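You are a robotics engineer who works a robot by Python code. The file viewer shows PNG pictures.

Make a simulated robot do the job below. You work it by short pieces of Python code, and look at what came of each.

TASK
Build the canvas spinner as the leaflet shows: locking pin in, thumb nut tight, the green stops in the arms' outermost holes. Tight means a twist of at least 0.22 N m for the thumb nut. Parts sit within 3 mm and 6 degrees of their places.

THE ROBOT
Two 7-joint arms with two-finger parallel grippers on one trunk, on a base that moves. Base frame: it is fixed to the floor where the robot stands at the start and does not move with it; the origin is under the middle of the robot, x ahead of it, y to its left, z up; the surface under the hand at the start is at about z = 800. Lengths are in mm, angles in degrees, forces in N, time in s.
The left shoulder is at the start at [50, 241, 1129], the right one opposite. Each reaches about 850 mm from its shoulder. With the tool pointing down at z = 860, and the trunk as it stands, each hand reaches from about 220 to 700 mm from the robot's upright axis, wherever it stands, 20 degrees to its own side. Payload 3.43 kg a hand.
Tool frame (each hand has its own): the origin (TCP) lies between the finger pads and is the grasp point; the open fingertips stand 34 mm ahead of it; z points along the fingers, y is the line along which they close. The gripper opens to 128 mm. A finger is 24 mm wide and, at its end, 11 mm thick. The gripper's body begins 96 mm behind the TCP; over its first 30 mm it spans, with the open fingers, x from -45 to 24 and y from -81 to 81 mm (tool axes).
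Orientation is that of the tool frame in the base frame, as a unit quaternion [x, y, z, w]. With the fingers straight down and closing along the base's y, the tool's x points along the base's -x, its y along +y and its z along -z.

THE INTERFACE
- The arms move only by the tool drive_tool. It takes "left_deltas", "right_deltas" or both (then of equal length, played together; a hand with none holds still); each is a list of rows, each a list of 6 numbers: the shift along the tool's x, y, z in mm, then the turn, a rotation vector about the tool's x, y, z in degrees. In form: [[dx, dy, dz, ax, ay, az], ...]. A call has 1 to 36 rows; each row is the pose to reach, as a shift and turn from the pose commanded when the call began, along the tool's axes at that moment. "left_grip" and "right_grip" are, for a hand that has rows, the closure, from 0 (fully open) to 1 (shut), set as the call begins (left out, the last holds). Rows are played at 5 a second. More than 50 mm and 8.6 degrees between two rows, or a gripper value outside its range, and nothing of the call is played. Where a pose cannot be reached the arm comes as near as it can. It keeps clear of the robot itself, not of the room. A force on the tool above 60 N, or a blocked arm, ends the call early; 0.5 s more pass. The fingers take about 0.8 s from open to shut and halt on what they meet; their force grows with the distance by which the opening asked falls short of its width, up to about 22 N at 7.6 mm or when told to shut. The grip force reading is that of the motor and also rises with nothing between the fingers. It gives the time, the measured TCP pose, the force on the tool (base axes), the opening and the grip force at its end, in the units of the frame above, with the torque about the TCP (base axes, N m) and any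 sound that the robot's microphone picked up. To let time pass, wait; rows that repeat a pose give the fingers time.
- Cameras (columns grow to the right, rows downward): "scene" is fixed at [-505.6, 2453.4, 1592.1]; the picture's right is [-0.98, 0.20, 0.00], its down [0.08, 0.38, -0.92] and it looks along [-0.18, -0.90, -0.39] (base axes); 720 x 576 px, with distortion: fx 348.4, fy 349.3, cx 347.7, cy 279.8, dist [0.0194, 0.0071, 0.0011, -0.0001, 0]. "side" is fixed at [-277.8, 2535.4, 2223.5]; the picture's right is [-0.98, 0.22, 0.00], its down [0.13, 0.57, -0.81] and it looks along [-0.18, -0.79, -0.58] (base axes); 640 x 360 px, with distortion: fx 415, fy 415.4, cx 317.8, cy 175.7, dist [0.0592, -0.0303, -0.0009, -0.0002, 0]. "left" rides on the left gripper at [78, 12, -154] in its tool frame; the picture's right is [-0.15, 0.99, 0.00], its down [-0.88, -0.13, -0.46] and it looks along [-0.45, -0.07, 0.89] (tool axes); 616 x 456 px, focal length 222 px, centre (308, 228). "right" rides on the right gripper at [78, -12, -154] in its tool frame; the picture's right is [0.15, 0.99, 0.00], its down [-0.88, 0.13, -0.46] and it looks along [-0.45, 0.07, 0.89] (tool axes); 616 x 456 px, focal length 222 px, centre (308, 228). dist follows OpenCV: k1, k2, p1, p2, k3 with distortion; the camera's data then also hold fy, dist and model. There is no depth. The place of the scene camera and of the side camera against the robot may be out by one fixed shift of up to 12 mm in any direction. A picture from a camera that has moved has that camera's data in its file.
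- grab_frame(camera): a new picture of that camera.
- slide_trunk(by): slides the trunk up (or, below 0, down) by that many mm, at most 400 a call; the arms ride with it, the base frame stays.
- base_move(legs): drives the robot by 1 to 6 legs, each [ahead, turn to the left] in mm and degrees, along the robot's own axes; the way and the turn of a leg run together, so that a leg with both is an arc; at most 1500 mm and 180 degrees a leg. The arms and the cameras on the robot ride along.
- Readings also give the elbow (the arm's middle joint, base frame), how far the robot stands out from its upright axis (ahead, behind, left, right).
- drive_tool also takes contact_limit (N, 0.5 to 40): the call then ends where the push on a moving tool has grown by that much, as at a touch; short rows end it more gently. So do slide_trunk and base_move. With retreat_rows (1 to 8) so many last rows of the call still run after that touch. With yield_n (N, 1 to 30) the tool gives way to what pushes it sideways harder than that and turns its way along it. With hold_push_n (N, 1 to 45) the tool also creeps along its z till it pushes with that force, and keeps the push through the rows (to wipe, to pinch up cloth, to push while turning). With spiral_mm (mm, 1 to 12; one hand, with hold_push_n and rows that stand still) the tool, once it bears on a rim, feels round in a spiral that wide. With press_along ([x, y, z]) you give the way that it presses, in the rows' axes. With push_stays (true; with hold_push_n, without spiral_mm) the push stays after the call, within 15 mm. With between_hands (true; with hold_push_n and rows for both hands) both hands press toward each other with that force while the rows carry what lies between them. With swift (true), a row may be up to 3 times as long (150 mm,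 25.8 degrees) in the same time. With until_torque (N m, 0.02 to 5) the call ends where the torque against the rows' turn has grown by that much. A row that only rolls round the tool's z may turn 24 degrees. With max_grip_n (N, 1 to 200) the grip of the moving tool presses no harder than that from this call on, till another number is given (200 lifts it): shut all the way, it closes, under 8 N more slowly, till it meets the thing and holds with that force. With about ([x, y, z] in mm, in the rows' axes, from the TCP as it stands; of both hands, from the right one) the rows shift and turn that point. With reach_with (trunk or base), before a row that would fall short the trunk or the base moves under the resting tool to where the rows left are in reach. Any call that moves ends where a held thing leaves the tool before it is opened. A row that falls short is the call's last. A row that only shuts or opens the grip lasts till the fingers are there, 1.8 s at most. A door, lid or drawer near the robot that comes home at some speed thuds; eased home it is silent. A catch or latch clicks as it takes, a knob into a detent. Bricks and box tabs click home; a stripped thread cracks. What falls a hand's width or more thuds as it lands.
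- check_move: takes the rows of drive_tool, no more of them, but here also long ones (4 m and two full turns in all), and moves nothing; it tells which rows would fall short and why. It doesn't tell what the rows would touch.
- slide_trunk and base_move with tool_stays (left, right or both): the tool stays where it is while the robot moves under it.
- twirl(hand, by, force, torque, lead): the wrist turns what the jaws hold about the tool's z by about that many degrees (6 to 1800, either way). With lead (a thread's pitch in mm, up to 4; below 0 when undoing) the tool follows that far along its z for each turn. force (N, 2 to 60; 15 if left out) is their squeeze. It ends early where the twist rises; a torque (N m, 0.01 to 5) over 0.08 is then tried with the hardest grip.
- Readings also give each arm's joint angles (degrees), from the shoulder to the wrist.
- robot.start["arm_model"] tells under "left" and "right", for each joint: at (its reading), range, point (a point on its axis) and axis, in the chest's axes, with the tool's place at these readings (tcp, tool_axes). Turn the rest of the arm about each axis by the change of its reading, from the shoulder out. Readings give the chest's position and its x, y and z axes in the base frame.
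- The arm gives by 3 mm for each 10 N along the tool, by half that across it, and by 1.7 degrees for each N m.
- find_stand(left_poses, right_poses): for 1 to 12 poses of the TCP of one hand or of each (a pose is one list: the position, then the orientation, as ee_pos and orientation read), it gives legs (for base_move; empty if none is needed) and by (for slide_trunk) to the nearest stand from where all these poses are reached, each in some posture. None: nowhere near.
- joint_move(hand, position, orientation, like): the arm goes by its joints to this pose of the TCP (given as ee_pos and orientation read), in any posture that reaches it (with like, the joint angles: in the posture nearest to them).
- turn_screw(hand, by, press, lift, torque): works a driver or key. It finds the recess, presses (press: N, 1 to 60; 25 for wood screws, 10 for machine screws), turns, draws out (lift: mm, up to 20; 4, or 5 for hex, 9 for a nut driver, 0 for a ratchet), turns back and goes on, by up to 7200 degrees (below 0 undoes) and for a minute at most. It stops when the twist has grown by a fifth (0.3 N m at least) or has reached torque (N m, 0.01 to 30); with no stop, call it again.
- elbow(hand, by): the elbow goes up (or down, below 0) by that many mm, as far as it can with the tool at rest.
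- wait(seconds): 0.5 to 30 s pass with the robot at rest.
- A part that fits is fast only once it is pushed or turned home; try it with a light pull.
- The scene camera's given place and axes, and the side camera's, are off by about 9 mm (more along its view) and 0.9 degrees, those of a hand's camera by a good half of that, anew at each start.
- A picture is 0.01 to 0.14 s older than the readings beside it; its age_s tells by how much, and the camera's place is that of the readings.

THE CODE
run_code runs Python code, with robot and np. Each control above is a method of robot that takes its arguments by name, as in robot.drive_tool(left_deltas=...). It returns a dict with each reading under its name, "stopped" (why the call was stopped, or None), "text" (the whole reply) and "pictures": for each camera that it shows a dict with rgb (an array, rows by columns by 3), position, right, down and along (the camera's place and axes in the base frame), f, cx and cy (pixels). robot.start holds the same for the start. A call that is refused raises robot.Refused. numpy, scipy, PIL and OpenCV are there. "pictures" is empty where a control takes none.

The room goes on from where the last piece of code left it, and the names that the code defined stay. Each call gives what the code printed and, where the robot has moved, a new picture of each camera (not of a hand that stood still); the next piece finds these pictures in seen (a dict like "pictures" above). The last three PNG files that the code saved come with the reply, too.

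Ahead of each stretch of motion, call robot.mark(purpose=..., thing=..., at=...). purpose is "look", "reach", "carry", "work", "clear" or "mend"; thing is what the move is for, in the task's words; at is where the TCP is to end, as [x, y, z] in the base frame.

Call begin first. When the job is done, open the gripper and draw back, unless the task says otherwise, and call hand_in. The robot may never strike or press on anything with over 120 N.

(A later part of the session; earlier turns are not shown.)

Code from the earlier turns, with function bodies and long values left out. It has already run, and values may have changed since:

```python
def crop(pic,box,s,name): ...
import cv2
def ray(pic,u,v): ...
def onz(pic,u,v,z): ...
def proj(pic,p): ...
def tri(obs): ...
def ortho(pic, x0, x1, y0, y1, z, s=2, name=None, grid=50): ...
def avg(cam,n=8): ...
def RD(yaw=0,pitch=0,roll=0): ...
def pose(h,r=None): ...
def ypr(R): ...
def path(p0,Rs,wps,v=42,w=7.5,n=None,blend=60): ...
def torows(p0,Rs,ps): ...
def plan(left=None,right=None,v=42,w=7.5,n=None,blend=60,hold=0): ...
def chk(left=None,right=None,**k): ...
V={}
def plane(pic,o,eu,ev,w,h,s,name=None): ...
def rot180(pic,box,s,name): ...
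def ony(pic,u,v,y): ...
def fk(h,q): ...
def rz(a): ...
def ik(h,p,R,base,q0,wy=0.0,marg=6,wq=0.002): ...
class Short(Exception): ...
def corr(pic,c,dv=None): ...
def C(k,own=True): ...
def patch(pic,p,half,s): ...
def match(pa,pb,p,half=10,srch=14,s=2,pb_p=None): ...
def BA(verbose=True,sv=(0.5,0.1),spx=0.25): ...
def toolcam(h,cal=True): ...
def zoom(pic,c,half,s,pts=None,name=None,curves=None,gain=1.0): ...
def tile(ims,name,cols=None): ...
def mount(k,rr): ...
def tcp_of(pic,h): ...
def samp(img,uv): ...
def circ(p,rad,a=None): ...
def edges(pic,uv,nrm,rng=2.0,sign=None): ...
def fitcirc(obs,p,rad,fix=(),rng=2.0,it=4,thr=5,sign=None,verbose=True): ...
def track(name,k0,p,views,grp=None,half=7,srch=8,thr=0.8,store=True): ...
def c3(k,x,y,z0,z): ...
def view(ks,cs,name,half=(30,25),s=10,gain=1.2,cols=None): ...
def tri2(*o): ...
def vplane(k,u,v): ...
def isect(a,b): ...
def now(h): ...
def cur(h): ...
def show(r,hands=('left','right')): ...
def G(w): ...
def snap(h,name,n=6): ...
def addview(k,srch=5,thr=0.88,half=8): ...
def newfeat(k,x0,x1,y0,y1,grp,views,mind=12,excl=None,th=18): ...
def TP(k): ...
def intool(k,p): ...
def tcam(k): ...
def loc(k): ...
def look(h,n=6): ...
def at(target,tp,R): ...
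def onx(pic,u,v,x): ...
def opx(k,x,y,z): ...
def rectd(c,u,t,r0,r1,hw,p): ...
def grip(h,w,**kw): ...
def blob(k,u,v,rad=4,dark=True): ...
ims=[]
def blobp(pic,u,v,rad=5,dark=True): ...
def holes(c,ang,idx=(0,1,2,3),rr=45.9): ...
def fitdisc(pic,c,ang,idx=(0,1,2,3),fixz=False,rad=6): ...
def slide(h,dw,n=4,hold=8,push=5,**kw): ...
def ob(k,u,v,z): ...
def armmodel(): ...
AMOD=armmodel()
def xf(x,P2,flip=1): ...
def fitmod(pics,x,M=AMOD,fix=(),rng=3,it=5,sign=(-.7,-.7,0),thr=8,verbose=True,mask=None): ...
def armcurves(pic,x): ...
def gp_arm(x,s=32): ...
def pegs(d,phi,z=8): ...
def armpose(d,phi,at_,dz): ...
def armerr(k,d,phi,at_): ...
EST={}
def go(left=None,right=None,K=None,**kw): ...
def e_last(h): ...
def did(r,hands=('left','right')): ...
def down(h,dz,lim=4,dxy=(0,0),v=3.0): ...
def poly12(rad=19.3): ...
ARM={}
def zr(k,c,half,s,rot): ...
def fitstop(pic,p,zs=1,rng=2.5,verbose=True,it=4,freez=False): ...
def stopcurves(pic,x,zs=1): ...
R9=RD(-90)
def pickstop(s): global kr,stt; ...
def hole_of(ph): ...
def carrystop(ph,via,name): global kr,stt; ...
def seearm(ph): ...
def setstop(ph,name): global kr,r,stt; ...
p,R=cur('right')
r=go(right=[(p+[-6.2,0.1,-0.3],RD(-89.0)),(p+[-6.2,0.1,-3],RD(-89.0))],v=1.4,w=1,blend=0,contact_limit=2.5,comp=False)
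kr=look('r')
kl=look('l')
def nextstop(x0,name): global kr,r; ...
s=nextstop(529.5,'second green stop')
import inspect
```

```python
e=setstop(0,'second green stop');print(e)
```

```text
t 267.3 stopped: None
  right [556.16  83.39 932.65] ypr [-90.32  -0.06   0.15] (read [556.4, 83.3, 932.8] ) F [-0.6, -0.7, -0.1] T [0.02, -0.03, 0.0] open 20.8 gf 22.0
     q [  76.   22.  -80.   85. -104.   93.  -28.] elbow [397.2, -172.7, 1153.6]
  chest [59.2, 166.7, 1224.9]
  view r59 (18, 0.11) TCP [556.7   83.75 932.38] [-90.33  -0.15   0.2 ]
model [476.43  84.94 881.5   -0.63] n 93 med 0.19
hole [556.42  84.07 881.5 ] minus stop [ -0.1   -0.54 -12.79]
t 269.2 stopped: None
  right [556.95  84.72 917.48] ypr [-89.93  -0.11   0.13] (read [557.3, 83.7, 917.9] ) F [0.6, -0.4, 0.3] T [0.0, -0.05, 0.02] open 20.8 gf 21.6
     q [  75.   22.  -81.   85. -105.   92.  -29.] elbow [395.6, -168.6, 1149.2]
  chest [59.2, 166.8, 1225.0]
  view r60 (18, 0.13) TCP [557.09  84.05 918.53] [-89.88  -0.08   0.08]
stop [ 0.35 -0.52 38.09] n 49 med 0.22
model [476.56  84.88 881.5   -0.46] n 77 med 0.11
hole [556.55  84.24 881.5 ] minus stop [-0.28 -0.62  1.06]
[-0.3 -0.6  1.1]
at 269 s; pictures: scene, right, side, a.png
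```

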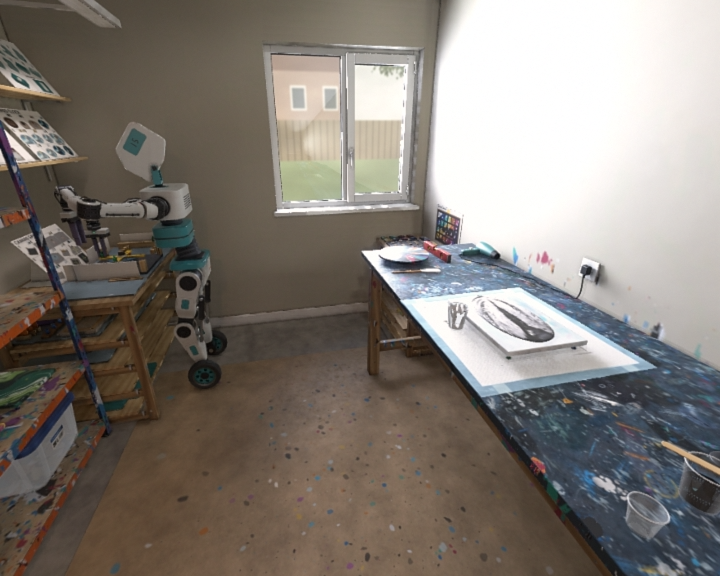

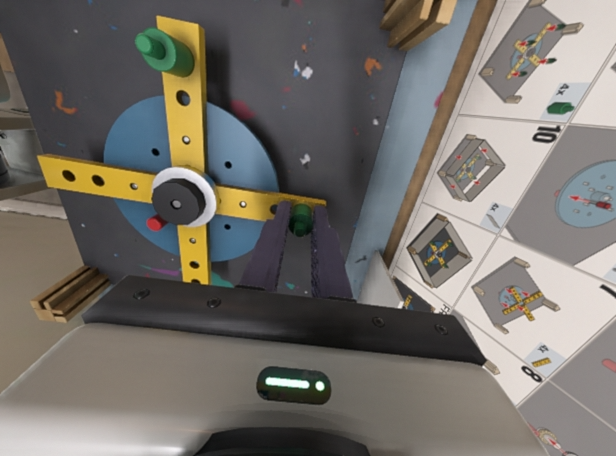

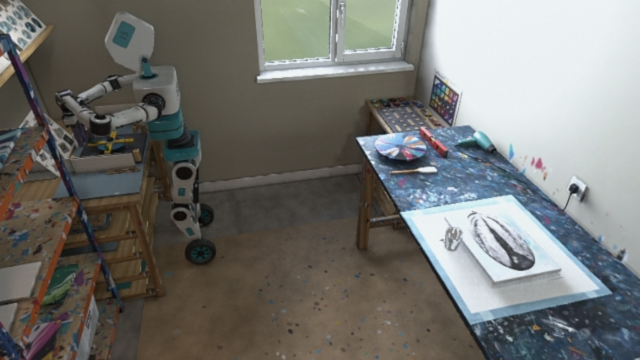

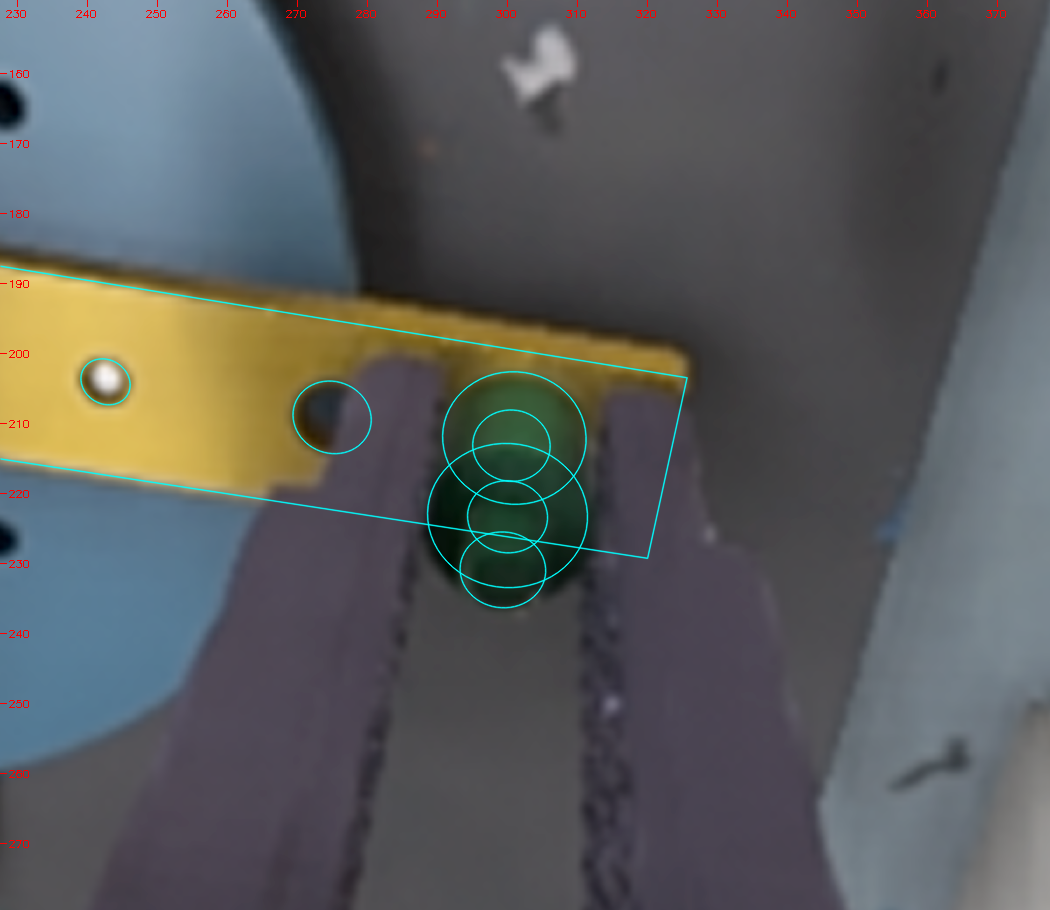

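```python
s=nextstop(388.5,'third green stop');print(s)
```

```text
t 273.2 stopped: None
  right [ 387.29 -348.87  940.55] ypr [-89.89   0.11  -0.02] (read [387.7, -348.7, 941.2] ) F [0.6, 0.3, -0.1] T [-0.02, -0.02, 0.04] open 32.8 gf 0.0
     q [ 65.  98. -76. 108. -90.  79. -79.] elbow [94.2, -381.9, 1234.6]
  chest [60.0, 165.4, 1220.5]
  view r61 (1, 0.05) TCP [ 387.76 -348.97  940.69] [-89.9    0.13   0.07]
stop [ 389.22 -349.56  852.8 ] n 58 med 0.3
[-0.4  1.4 87.9]
[ 389.2 -349.6  852.8]
at 273 s; pictures: scene, right, side
```

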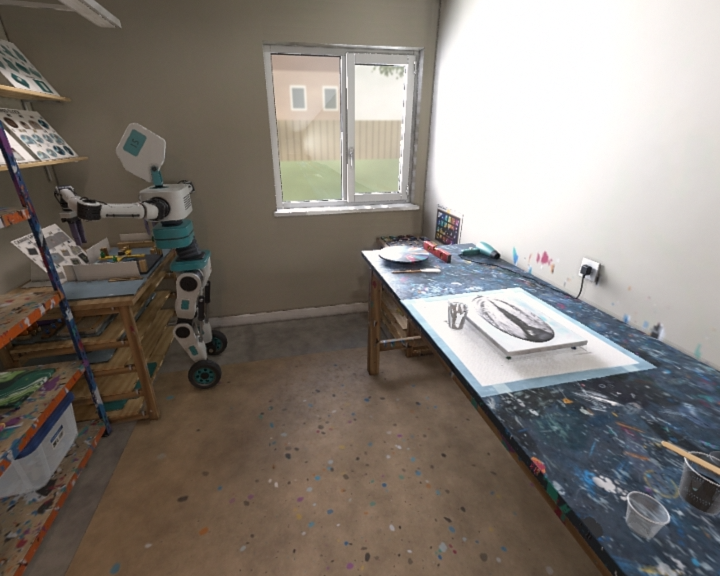

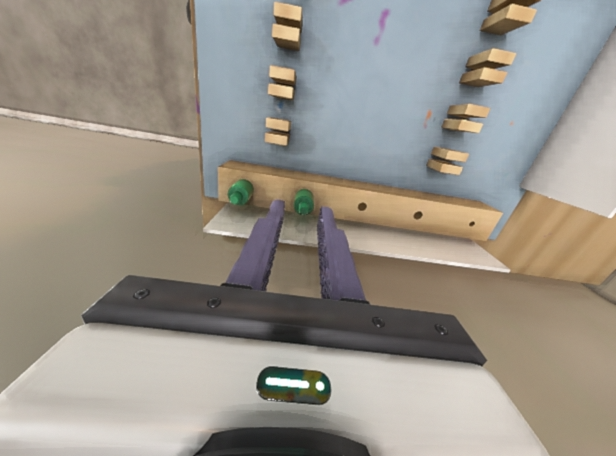

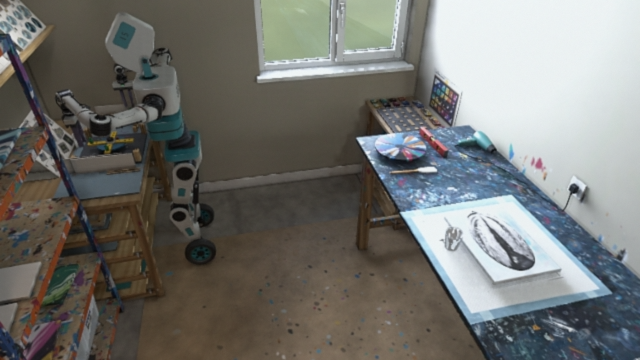

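```python
print(pickstop(s)); print(hole_of(270))
e=carrystop(270,[[400,-280,975]],'third green stop');print(e)
```

```text
t 274.5 stopped: None
  right [ 389.3  -349.25  891.35] ypr [-90.     0.2   -0.11] (read [388.1, -348.6, 892.3] ) F [0.1, 0.6, 0.2] T [0.0, -0.01, 0.0] open 32.8 gf 0.0
     q [ 60.  95. -80. 106. -93.  71. -79.] elbow [105.3, -387.5, 1227.0]
  chest [60.0, 165.4, 1220.5]
  view r62 (1, 0.04) TCP [ 388.91 -349.09  891.2 ] [-89.98   0.18  -0.19]
stop [ 0.14  1.43 38.4 ] n 58 med 0.51
t 275.3 stopped: None
  right [ 388.53 -348.87  892.27] ypr [-90.17   0.13  -0.02] (read [389.4, -349.2, 892.3] ) F [1.7, 0.4, 0.2] T [-0.04, -0.05, 0.01] open 20.8 gf 22.2
     q [ 60.  95. -80. 106. -93.  71. -78.] elbow [109.3, -385.4, 1226.8]
  chest [60.1, 165.4, 1220.5]
  view r63 (1, 0.07) TCP [ 388.9  -349.41  892.5 ] [-90.22   0.21   0.06]
stop [ 0.26 -0.25 38.4 ] n 58 med 0.36
[ 0.3 -0.2 38.4]
[450.3 -20.2 881.5]
t 278.4 stopped: None
  right [450.41 -19.73 937.11] ypr [-89.8   -0.42  -0.13] (read [450.5, -20.4, 937.8] ) F [-0.4, -0.4, 0.0] T [0.01, -0.03, 0.0] open 20.8 gf 21.9
     q [  72.   49.  -79.  118. -101.   93.  -22.] elbow [324.9, -292.5, 1161.0]
  chest [59.0, 165.2, 1223.1]
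  view r64 (13, 0.12) TCP [450.82 -20.37 937.53] [-89.79  -0.28  -0.13]
stop [ 0.59 -0.12 38.4 ] n 53 med 0.32
model [450.04  59.85 881.5  269.37] n 118 med 0.19
hole [449.16 -20.14 881.5 ] minus stop [ -1.45  -0.55 -17.63]
[ -1.5  -0.5 -17.6]
at 278 s; pictures: scene, right, side, a.png
```

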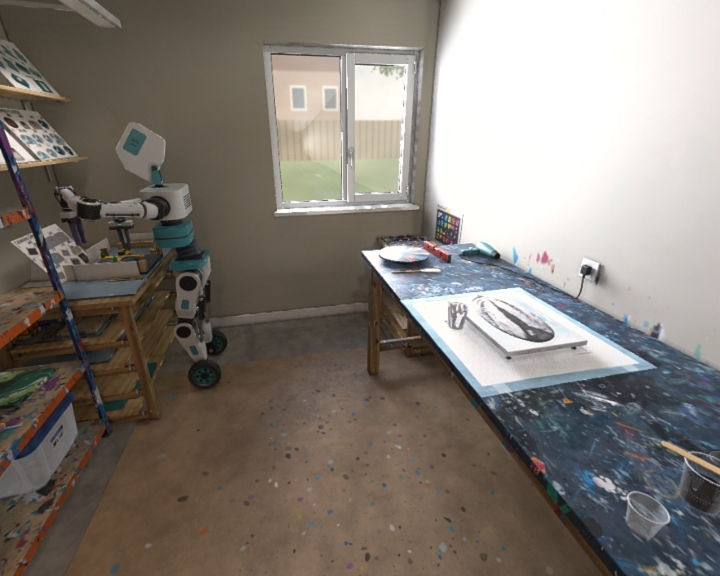

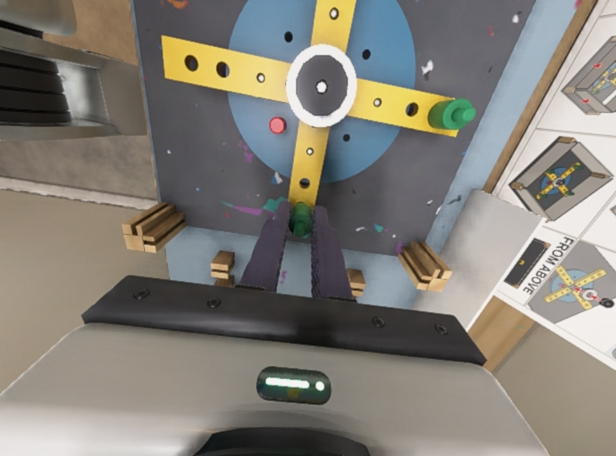

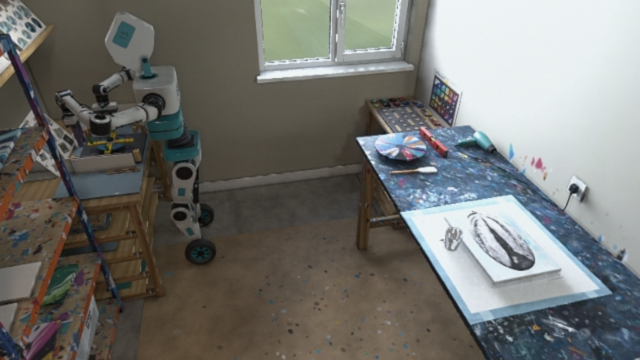

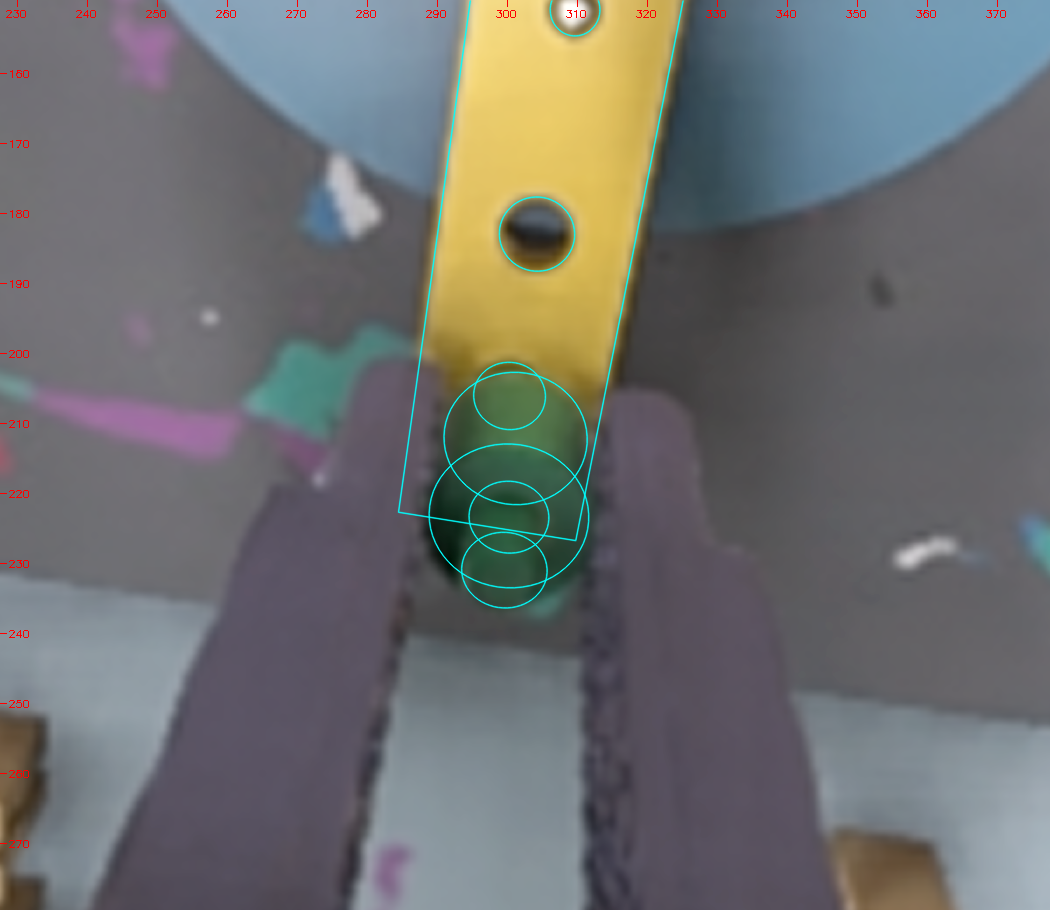

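```python
e=setstop(270,'third green stop');print(e)
```

```text
t 279.3 stopped: None
  right [448.28 -20.42 931.35] ypr [-90.27   0.1   -0.47] (read [448.0, -21.1, 932.4] ) F [-0.4, -0.5, 0.1] T [0.0, -0.01, 0.0] open 20.8 gf 21.6
     q [  72.   48.  -80.  118. -102.   93.  -21.] elbow [322.7, -293.5, 1158.1]
  chest [59.0, 165.3, 1223.1]
  view r65 (13, 0.17) TCP [448.29 -20.56 932.02] [-90.31   0.14  -0.41]
model [450.34  59.88 881.5  269.34] n 109 med 0.19
hole [449.41 -20.12 881.5 ] minus stop [  1.51  -0.05 -12.12]
t 281.3 stopped: None
  right [449.76 -21.42 919.33] ypr [-89.81  -0.31   0.23] (read [449.3, -21.4, 919.3] ) F [0.1, -0.1, 0.9] T [-0.03, -0.02, 0.0] open 20.8 gf 22.1
     q [  70.   49.  -80.  118. -104.   91.  -22.] elbow [320.6, -295.0, 1156.0]
  chest [59.0, 165.2, 1223.1]
  view r66 (13, 0.17) TCP [449.47 -21.15 919.38] [-89.85  -0.31   0.24]
stop [ 0.1  -0.08 38.4 ] n 50 med 0.28
model [450.02  59.59 881.5  269.43] n 96 med 0.12
hole [449.22 -20.4  881.5 ] minus stop [-0.29 -0.05  0.51]
[-0.3 -0.   0.5]
at 281 s; pictures: scene, right, side, a.png
```

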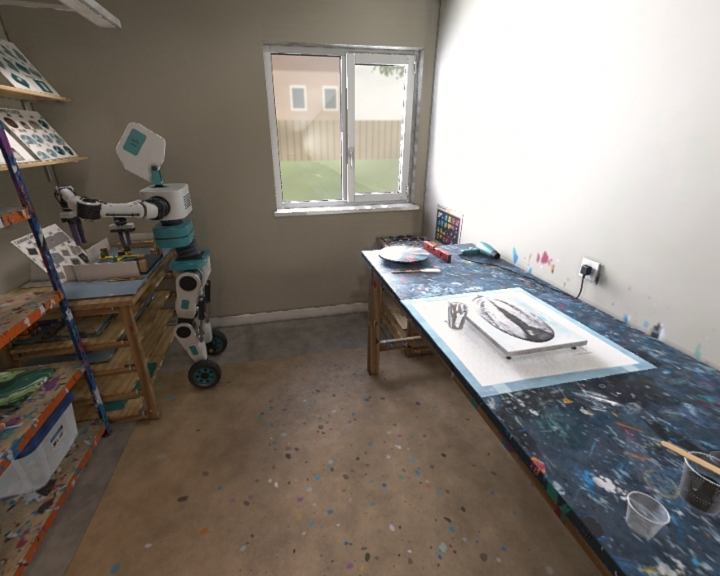

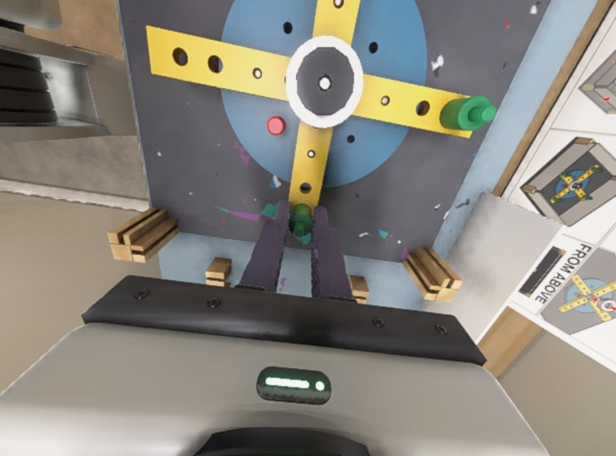

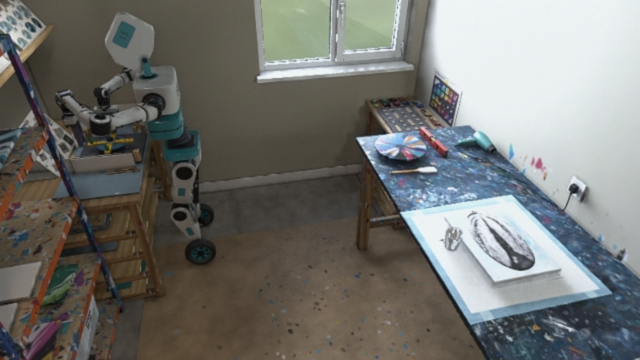

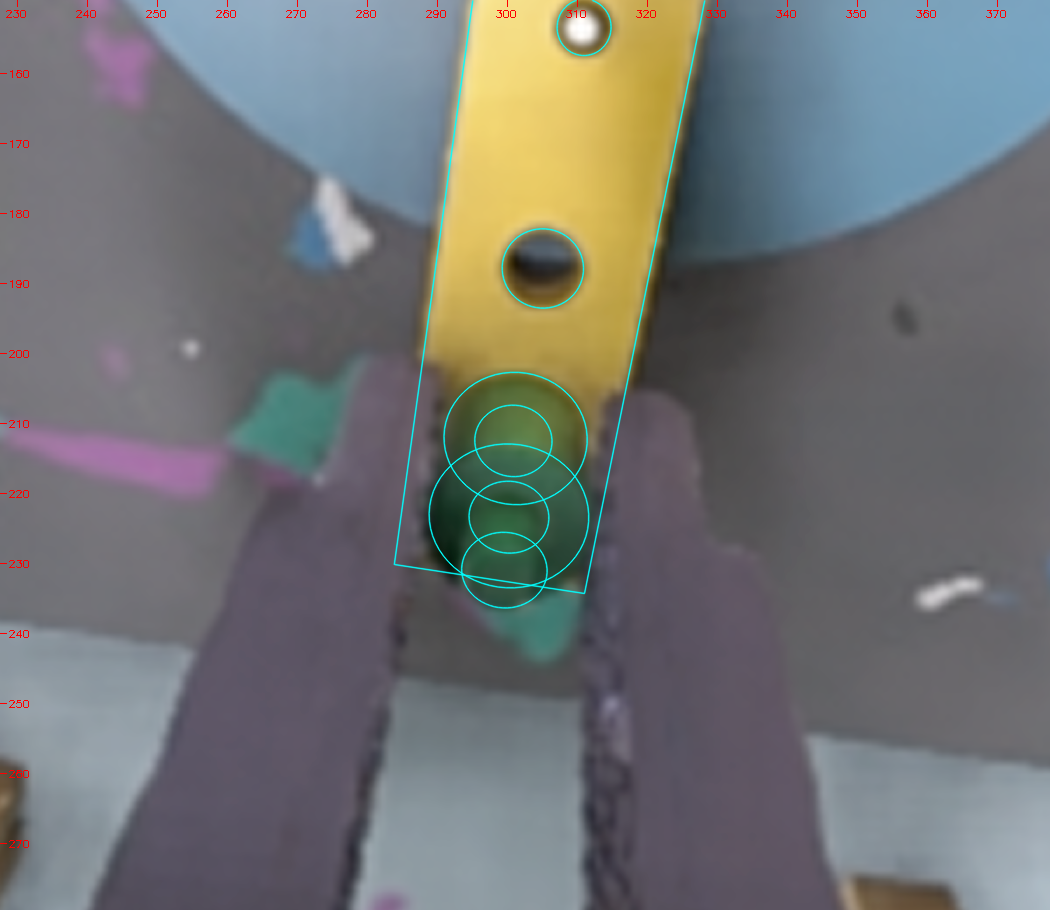

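```python
s=nextstop(318.8,'fourth green stop');print(s)
```

```text
t 285.0 stopped: None
  right [ 319.25 -350.81  939.51] ypr [-90.02   0.     0.03] (read [318.4, -349.7, 939.8] ) F [-0.3, -0.2, 0.5] T [0.01, 0.01, 0.01] open 32.6 gf 0.1
     q [ 67. 110. -82. 118. -90.  74. -82.] elbow [34.4, -372.9, 1258.1]
  chest [59.0, 166.4, 1220.5]
  view r67 (1, 0.05) TCP [ 318.95 -350.53  939.33] [-89.99  -0.04  -0.04]
stop [ 319.99 -349.55  852.8 ] n 58 med 0.31
[ 0.9  1.1 86.5]
[ 320.  -349.6  852.8]
at 285 s; pictures: scene, right, side
```

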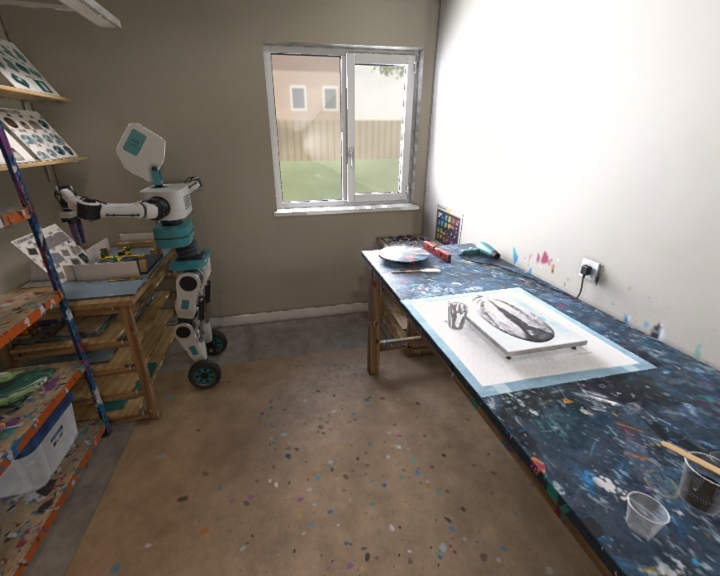

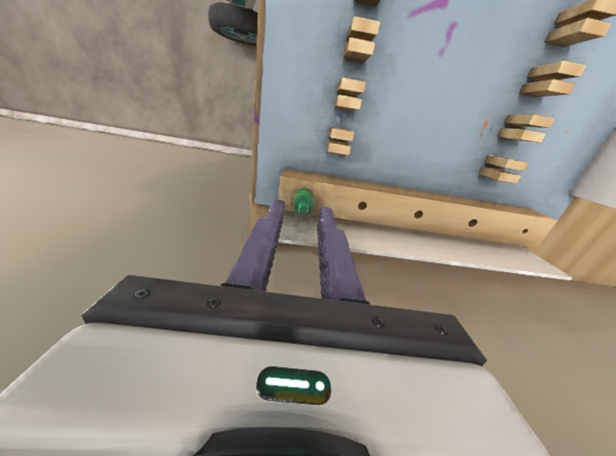

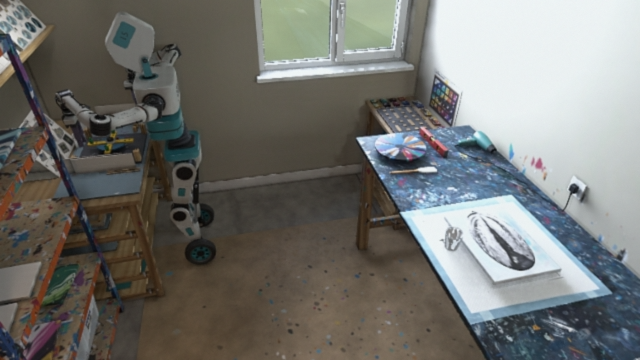

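```python
print(pickstop(s)); print(hole_of(180))
e=carrystop(180,[[345,-270,975],[372,-90,978]],'fourth green stop');print(e)
```

```text
t 286.3 stopped: None
  right [ 320.67 -349.73  891.78] ypr [-90.17  -0.    -0.07] (read [319.9, -349.7, 893.2] ) F [0.5, -1.1, 0.4] T [0.0, 0.01, 0.02] open 32.6 gf 0.1
     q [ 66. 107. -91. 116. -94.  66. -80.] elbow [51.2, -377.7, 1252.9]
  chest [59.9, 166.8, 1224.1]
  view r68 (1, 0.03) TCP [ 320.54 -349.49  891.67] [-90.14  -0.04  -0.11]
stop [ 0.65 -0.03 38.87] n 57 med 0.43
t 287.1 stopped: None
  right [ 320.59 -349.75  891.8 ] ypr [-90.16   0.01  -0.07] (read [319.8, -349.7, 893.2] ) F [0.4, 0.2, 0.1] T [-0.01, -0.01, 0.04] open 20.7 gf 21.9
     q [ 66. 107. -91. 116. -94.  66. -80.] elbow [51.2, -377.7, 1252.9]
  chest [59.9, 166.8, 1224.1]
  view r69 (1, 0.03) TCP [ 320.45 -349.54  891.68] [-90.13  -0.02  -0.11]
stop [ 0.65  0.03 38.87] n 52 med 0.3
[ 0.7  0.  38.9]
[344.6  85.5 881.5]
t 290.5 stopped: None
  right [341.78  84.68 938.57] ypr [-90.13   0.07  -0.13] (read [342.2, 85.3, 938.4] ) F [1.5, 0.4, -0.5] T [0.01, 0.03, -0.03] open 20.7 gf 21.3
     q [  73.   30.  -84.  132. -103.   98.   11.] elbow [375.3, -212.8, 1141.5]
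  chest [60.1, 165.5, 1220.5]
  view r70 (15, 0.11) TCP [342.39  85.91 938.53] [-90.09   0.02  -0.04]
stop [ 1.15 -0.07 38.87] n 57 med 0.24
model [424.1   85.8  881.5  179.09] n 102 med 0.11
hole [344.11  87.07 881.5 ] minus stop [  1.83   0.03 -18.15]
[  1.8   0.  -18.2]
at 290 s; pictures: scene, right, side, a.png
```

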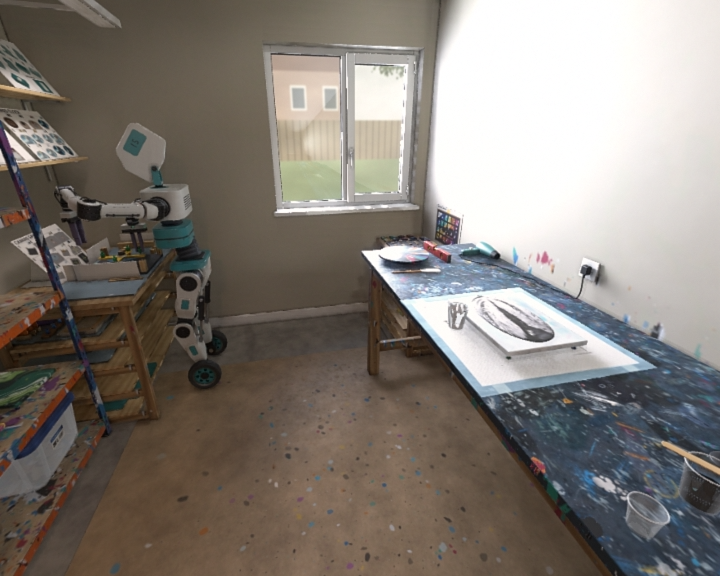

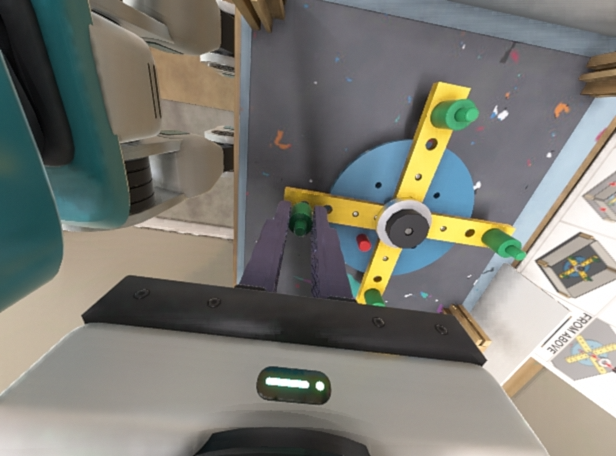

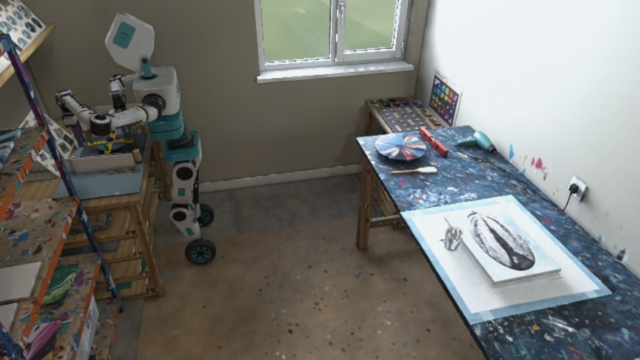

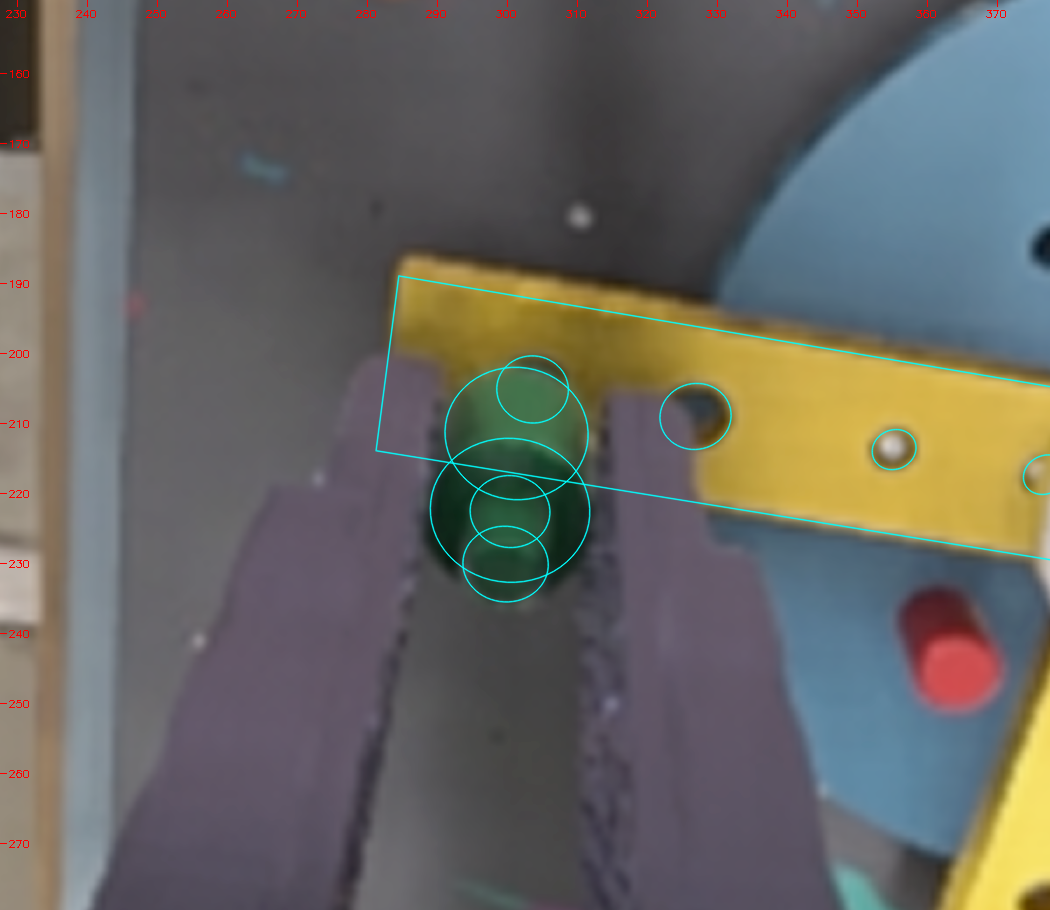

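```python
e=setstop(180,'fourth green stop');print(e)
```

```text
t 291.6 stopped: None
  right [344.47  87.42 932.48] ypr [-90.1    0.06   0.  ] (read [343.5, 86.9, 931.6] ) F [-0.3, 0.4, -1.3] T [0.01, -0.01, -0.02] open 20.7 gf 21.9
     q [  72.   30.  -85.  131. -104.   97.   10.] elbow [377.9, -209.0, 1137.5]
  chest [60.1, 165.4, 1220.5]
  view r71 (14, 0.08) TCP [344.38  86.91 932.37] [-90.08   0.09  -0.04]
model [424.06  85.91 881.5  178.89] n 90 med 0.2
hole [344.08  87.45 881.5 ] minus stop [ -0.21  -0.54 -11.99]
t 293.6 stopped: None
  right [343.15  85.94 920.  ] ypr [-90.15   0.09  -0.09] (read [342.4, 85.7, 920.8] ) F [-1.1, -0.3, 1.2] T [0.04, 0.02, 0.0] open 20.7 gf 21.9
     q [  71.   30.  -86.  131. -107.   96.   10.] elbow [374.7, -211.2, 1131.7]
  chest [60.0, 165.4, 1220.5]
  view r72 (11, 0.07) TCP [343.63  86.01 919.58] [-90.06   0.06  -0.08]
stop [ 0.89 -0.17 38.87] n 58 med 0.21
model [423.49  84.57 881.5  176.14] n 94 med 0.38
hole [343.67  89.96 881.5 ] minus stop [0.17 2.85 0.8 ]
[0.2 2.8 0.8]
at 294 s; pictures: scene, right, side, a.png
```

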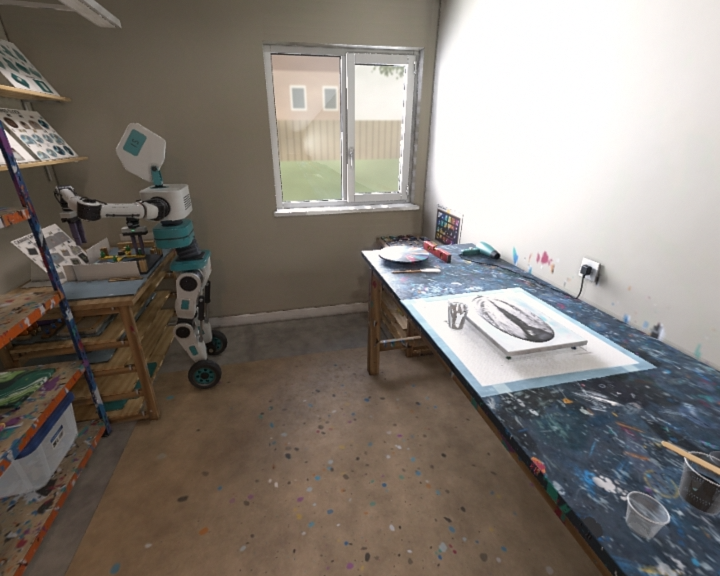

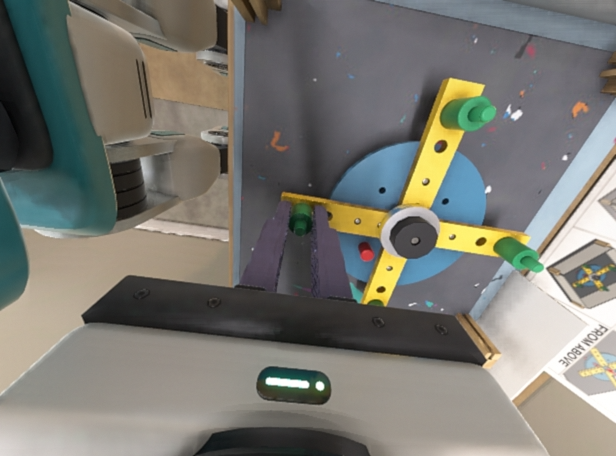

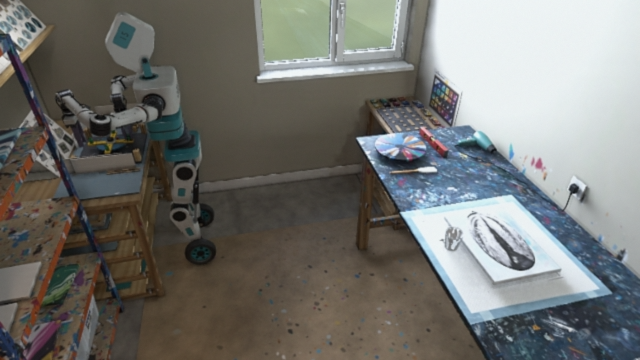

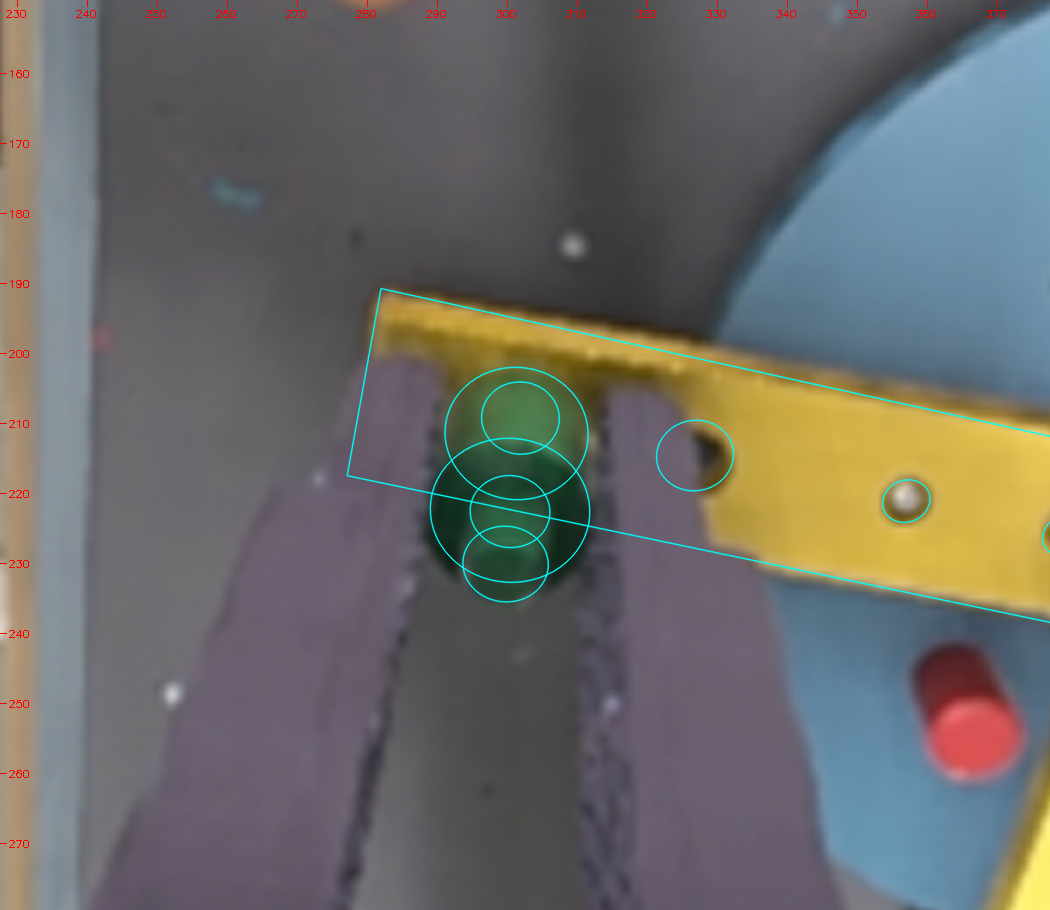

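```python
kl=look('l')
ims=[zoom(C(kl),proj(C(kl),np.array([450,85,880.])),110,4),zoom(C('r71'),(390,200),150,3),zoom(C('r72'),(390,200),150,3)]
print(type(ims[0]))
tile(ims,'a.png',2)
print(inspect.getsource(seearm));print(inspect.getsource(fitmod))
```

```text
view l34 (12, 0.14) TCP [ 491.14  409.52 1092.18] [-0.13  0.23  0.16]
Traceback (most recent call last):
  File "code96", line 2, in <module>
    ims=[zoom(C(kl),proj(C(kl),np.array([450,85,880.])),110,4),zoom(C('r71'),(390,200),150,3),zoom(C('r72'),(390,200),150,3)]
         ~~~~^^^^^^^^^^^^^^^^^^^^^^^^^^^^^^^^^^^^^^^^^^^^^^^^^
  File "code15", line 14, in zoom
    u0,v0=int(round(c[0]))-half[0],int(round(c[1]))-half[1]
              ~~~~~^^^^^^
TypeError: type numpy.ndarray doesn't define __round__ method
at 294 s; pictures: none, as the robot has not moved
```

```python
c=proj(C(kl),np.array([450,85,880.]))[0];print(c)
ims=[zoom(C(kl),c,(100,100),5),zoom(C('l33'),c,(100,100),5),zoom(C('r71'),(410,200),(166,166),3),zoom(C('r72'),(410,200),(166,166),3)]
tile(ims,'a.png',2)
```

```text
[106.3 175.4]
at 294 s; pictures: a.png
```

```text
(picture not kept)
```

```python
for ph in (0,90,180,270):
    a=np.radians(ph);x0=[450.2+26*np.cos(a),85.5+26*np.sin(a),881.5,ph-0.3]
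    print(ph)
    m=(AMOD[:,0]>10)
    x1=fitmod([C(kl)],x0,fix='z',mask=m,rng=1.5)
    if ph in(0,90): x2=fitmod([C('r72')],x0,fix='z',mask=m,rng=2);x3=fitmod([C('r72'),C(kl)],x0,mask=m,rng=2)
x0=[424.2,85.5,881.5,179.7]
tile([zoom(C(kl),(80,120),(55,50),8,curves=armcurves(C(kl),np.array(x0))),zoom(C('r72'),(330,215),(55,50),8,curves=armcurves(C('r72'),np.array(x0)))],'a.png')
```

```text
0
model [476.53  84.22 881.5   -0.37] n 129 med 0.29
model [476.21  84.74 881.5   -0.63] n 117 med 0.2
model [475.96  85.07 882.4   -0.58] n 249 med 0.28
90
model [450.86 110.94 881.5   89.83] n 130 med 0.28
model [450.67 110.68 881.5   89.59] n 132 med 0.2
model [450.78 110.71 881.32  89.62] n 262 med 0.21
180
model [423.99  86.68 881.5  179.53] n 88 med 0.21
270
model [449.98  59.89 881.5  269.31] n 119 med 0.29
at 294 s; pictures: a.png
```

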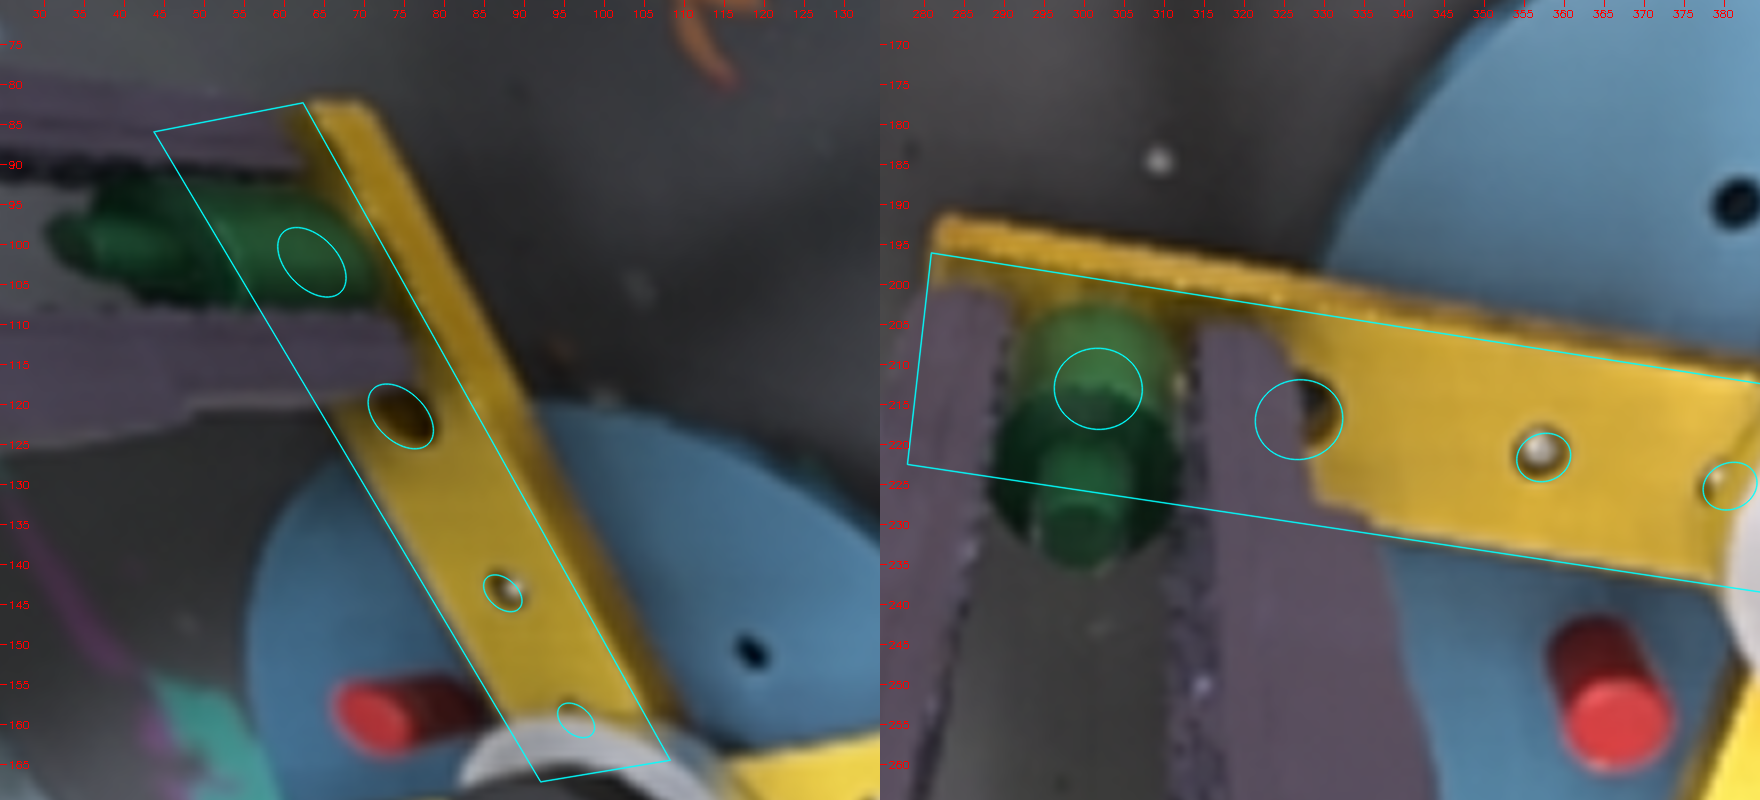

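```python
POST={'FL':(281,255),'BL':(620,255),'FR':(281,-85),'BR':(620,-85)}
best={}
for n,(x,y) in POST.items():
    L=[]
    for k in V:
        try: c=C(k)
        except Exception as ex: continue
        P=np.array([x,y,899.]);d=P-np.array(c['position']);
        if d@np.array(c['along'])<30: continue
        uv=proj(c,P)[0]
        if 15<uv[0]<600 and 15<uv[1]<(275 if 80<uv[0]<490 else 330):
            # px per mm
            J=np.array([proj(c,P+e)[0]-uv for e in np.eye(3)[:2]]);sv=np.linalg.svd(J)[1]
            L.append((round(sv.min(),2),k,np.round(uv).astype(int).tolist(),np.round(c['position']).astype(int).tolist()))
    L.sort(reverse=True);best[n]=L;print(n);[print('  ',l) for l in L[:14]]
```

```text
FL
   (np.float64(1.2), 'r54', [79, 103], [444, 275, 1079])
   (np.float64(1.2), 'l21', [34, 103], [465, 222, 1073])
   (np.float64(1.17), 'r53', [72, 106], [452, 275, 1081])
   (np.float64(1.15), 'l20', [50, 104], [464, 222, 1083])
   (np.float64(1.1), 'r52', [88, 105], [452, 274, 1095])
   (np.float64(1.08), 'r51', [102, 105], [446, 275, 1100])
   (np.float64(0.83), 'l13', [25, 280], [282, 498, 1033])
   (np.float64(0.83), 'l12', [25, 280], [282, 498, 1033])
   (np.float64(0.79), 'r42', [553, 211], [384, 33, 1096])
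   (np.float64(0.79), 'r41', [553, 211], [384, 33, 1096])
   (np.float64(0.75), 'r40', [537, 205], [384, 32, 1110])
   (np.float64(0.74), 'l11', [78, 251], [280, 501, 1077])
   (np.float64(0.64), 'r1', [471, 170], [251, 33, 1197])
   (np.float64(0.53), 'l0', [404, 139], [216, 94, 1315])
BL
   (np.float64(1.58), 'l24', [63, 192], [526, 333, 1003])
   (np.float64(1.49), 'r30', [40, 16], [594, 91, 1069])
   (np.float64(1.4), 'r29', [62, 25], [594, 92, 1081])
   (np.float64(1.36), 'r28', [66, 30], [596, 92, 1086])
   (np.float64(1.34), 'l23', [114, 177], [526, 333, 1034])
   (np.float64(1.32), 'r35', [593, 21], [445, 172, 1090])
   (np.float64(1.21), 'r34', [565, 28], [444, 168, 1108])
   (np.float64(1.17), 'r4', [511, 268], [578, 115, 1008])
   (np.float64(1.17), 'r3', [511, 268], [578, 115, 1008])
   (np.float64(1.04), 'r2', [473, 240], [577, 114, 1043])
   (np.float64(1.0), 'r53', [509, 179], [452, 275, 1081])
   (np.float64(0.98), 'r54', [517, 184], [444, 275, 1079])
   (np.float64(0.95), 'r52', [495, 174], [452, 274, 1095])
   (np.float64(0.92), 'r51', [497, 175], [446, 275, 1100])
FR
   (np.float64(1.74), 'r39', [442, 175], [222, -125, 1011])
   (np.float64(1.74), 'r38', [442, 175], [222, -125, 1011])
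   (np.float64(1.57), 'r37', [423, 170], [222, -123, 1027])
   (np.float64(1.2), 'l26', [26, 106], [316, 102, 1072])
   (np.float64(1.12), 'l25', [52, 111], [313, 101, 1084])
   (np.float64(1.08), 'r45', [596, 113], [477, 4, 1090])
   (np.float64(1.07), 'r44', [594, 111], [477, 3, 1090])
   (np.float64(0.91), 'r43', [575, 165], [490, 11, 1094])
   (np.float64(0.82), 'r27', [26, 315], [510, -140, 1010])
   (np.float64(0.79), 'r26', [67, 283], [509, -142, 1041])
   (np.float64(0.77), 'r1', [210, 124], [251, 33, 1197])
   (np.float64(0.75), 'r66', [121, 254], [443, 63, 1082])
   (np.float64(0.74), 'l16', [39, 260], [406, 151, 1064])
   (np.float64(0.71), 'r65', [134, 248], [444, 65, 1094])
BR
   (np.float64(2.21), 'r21', [164, 86], [669, -123, 1009])
   (np.float64(2.2), 'r22', [166, 86], [668, -124, 1009])
   (np.float64(1.72), 'r20', [203, 93], [667, -122, 1042])
   (np.float64(1.22), 'r8', [595, 128], [518, -240, 1059])
   (np.float64(1.21), 'r30', [571, 119], [594, 91, 1069])
   (np.float64(1.14), 'r29', [553, 119], [594, 92, 1081])
   (np.float64(1.11), 'r28', [546, 117], [596, 92, 1086])
   (np.float64(0.74), 'r42', [54, 216], [384, 33, 1096])
   (np.float64(0.74), 'r41', [54, 216], [384, 33, 1096])
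   (np.float64(0.72), 'r40', [68, 210], [384, 32, 1110])
   (np.float64(0.54), 'l1', [206, 144], [469, 77, 1234])
   (np.float64(0.36), 'l4', [39, 284], [428, 411, 1195])
   (np.float64(0.34), 'l34', [68, 276], [411, 424, 1247])
   (np.float64(0.34), 'l33', [68, 276], [411, 424, 1247])
at 294 s; pictures: none, as the robot has not moved
```

```python
sel={'FL':['r54','l21','l13','r42'],'BL':['l24','l23','r30','r4'],'FR':['r39','r37','l26','r66'],'BR':['r21','r20','r30','r8']}
ims=[]
for n,(x,y) in POST.items():
    for k in sel[n]:
        im=ortho(C(k),x-24,x+24,y-24,y+24,899,10,None,10)
        cv2.putText(im,n+' '+k,(200,470),0,.6,(255,255,0));ims.append(im)
tile(ims,'a.png',4)
```

```text
at 294 s; pictures: a.png
```

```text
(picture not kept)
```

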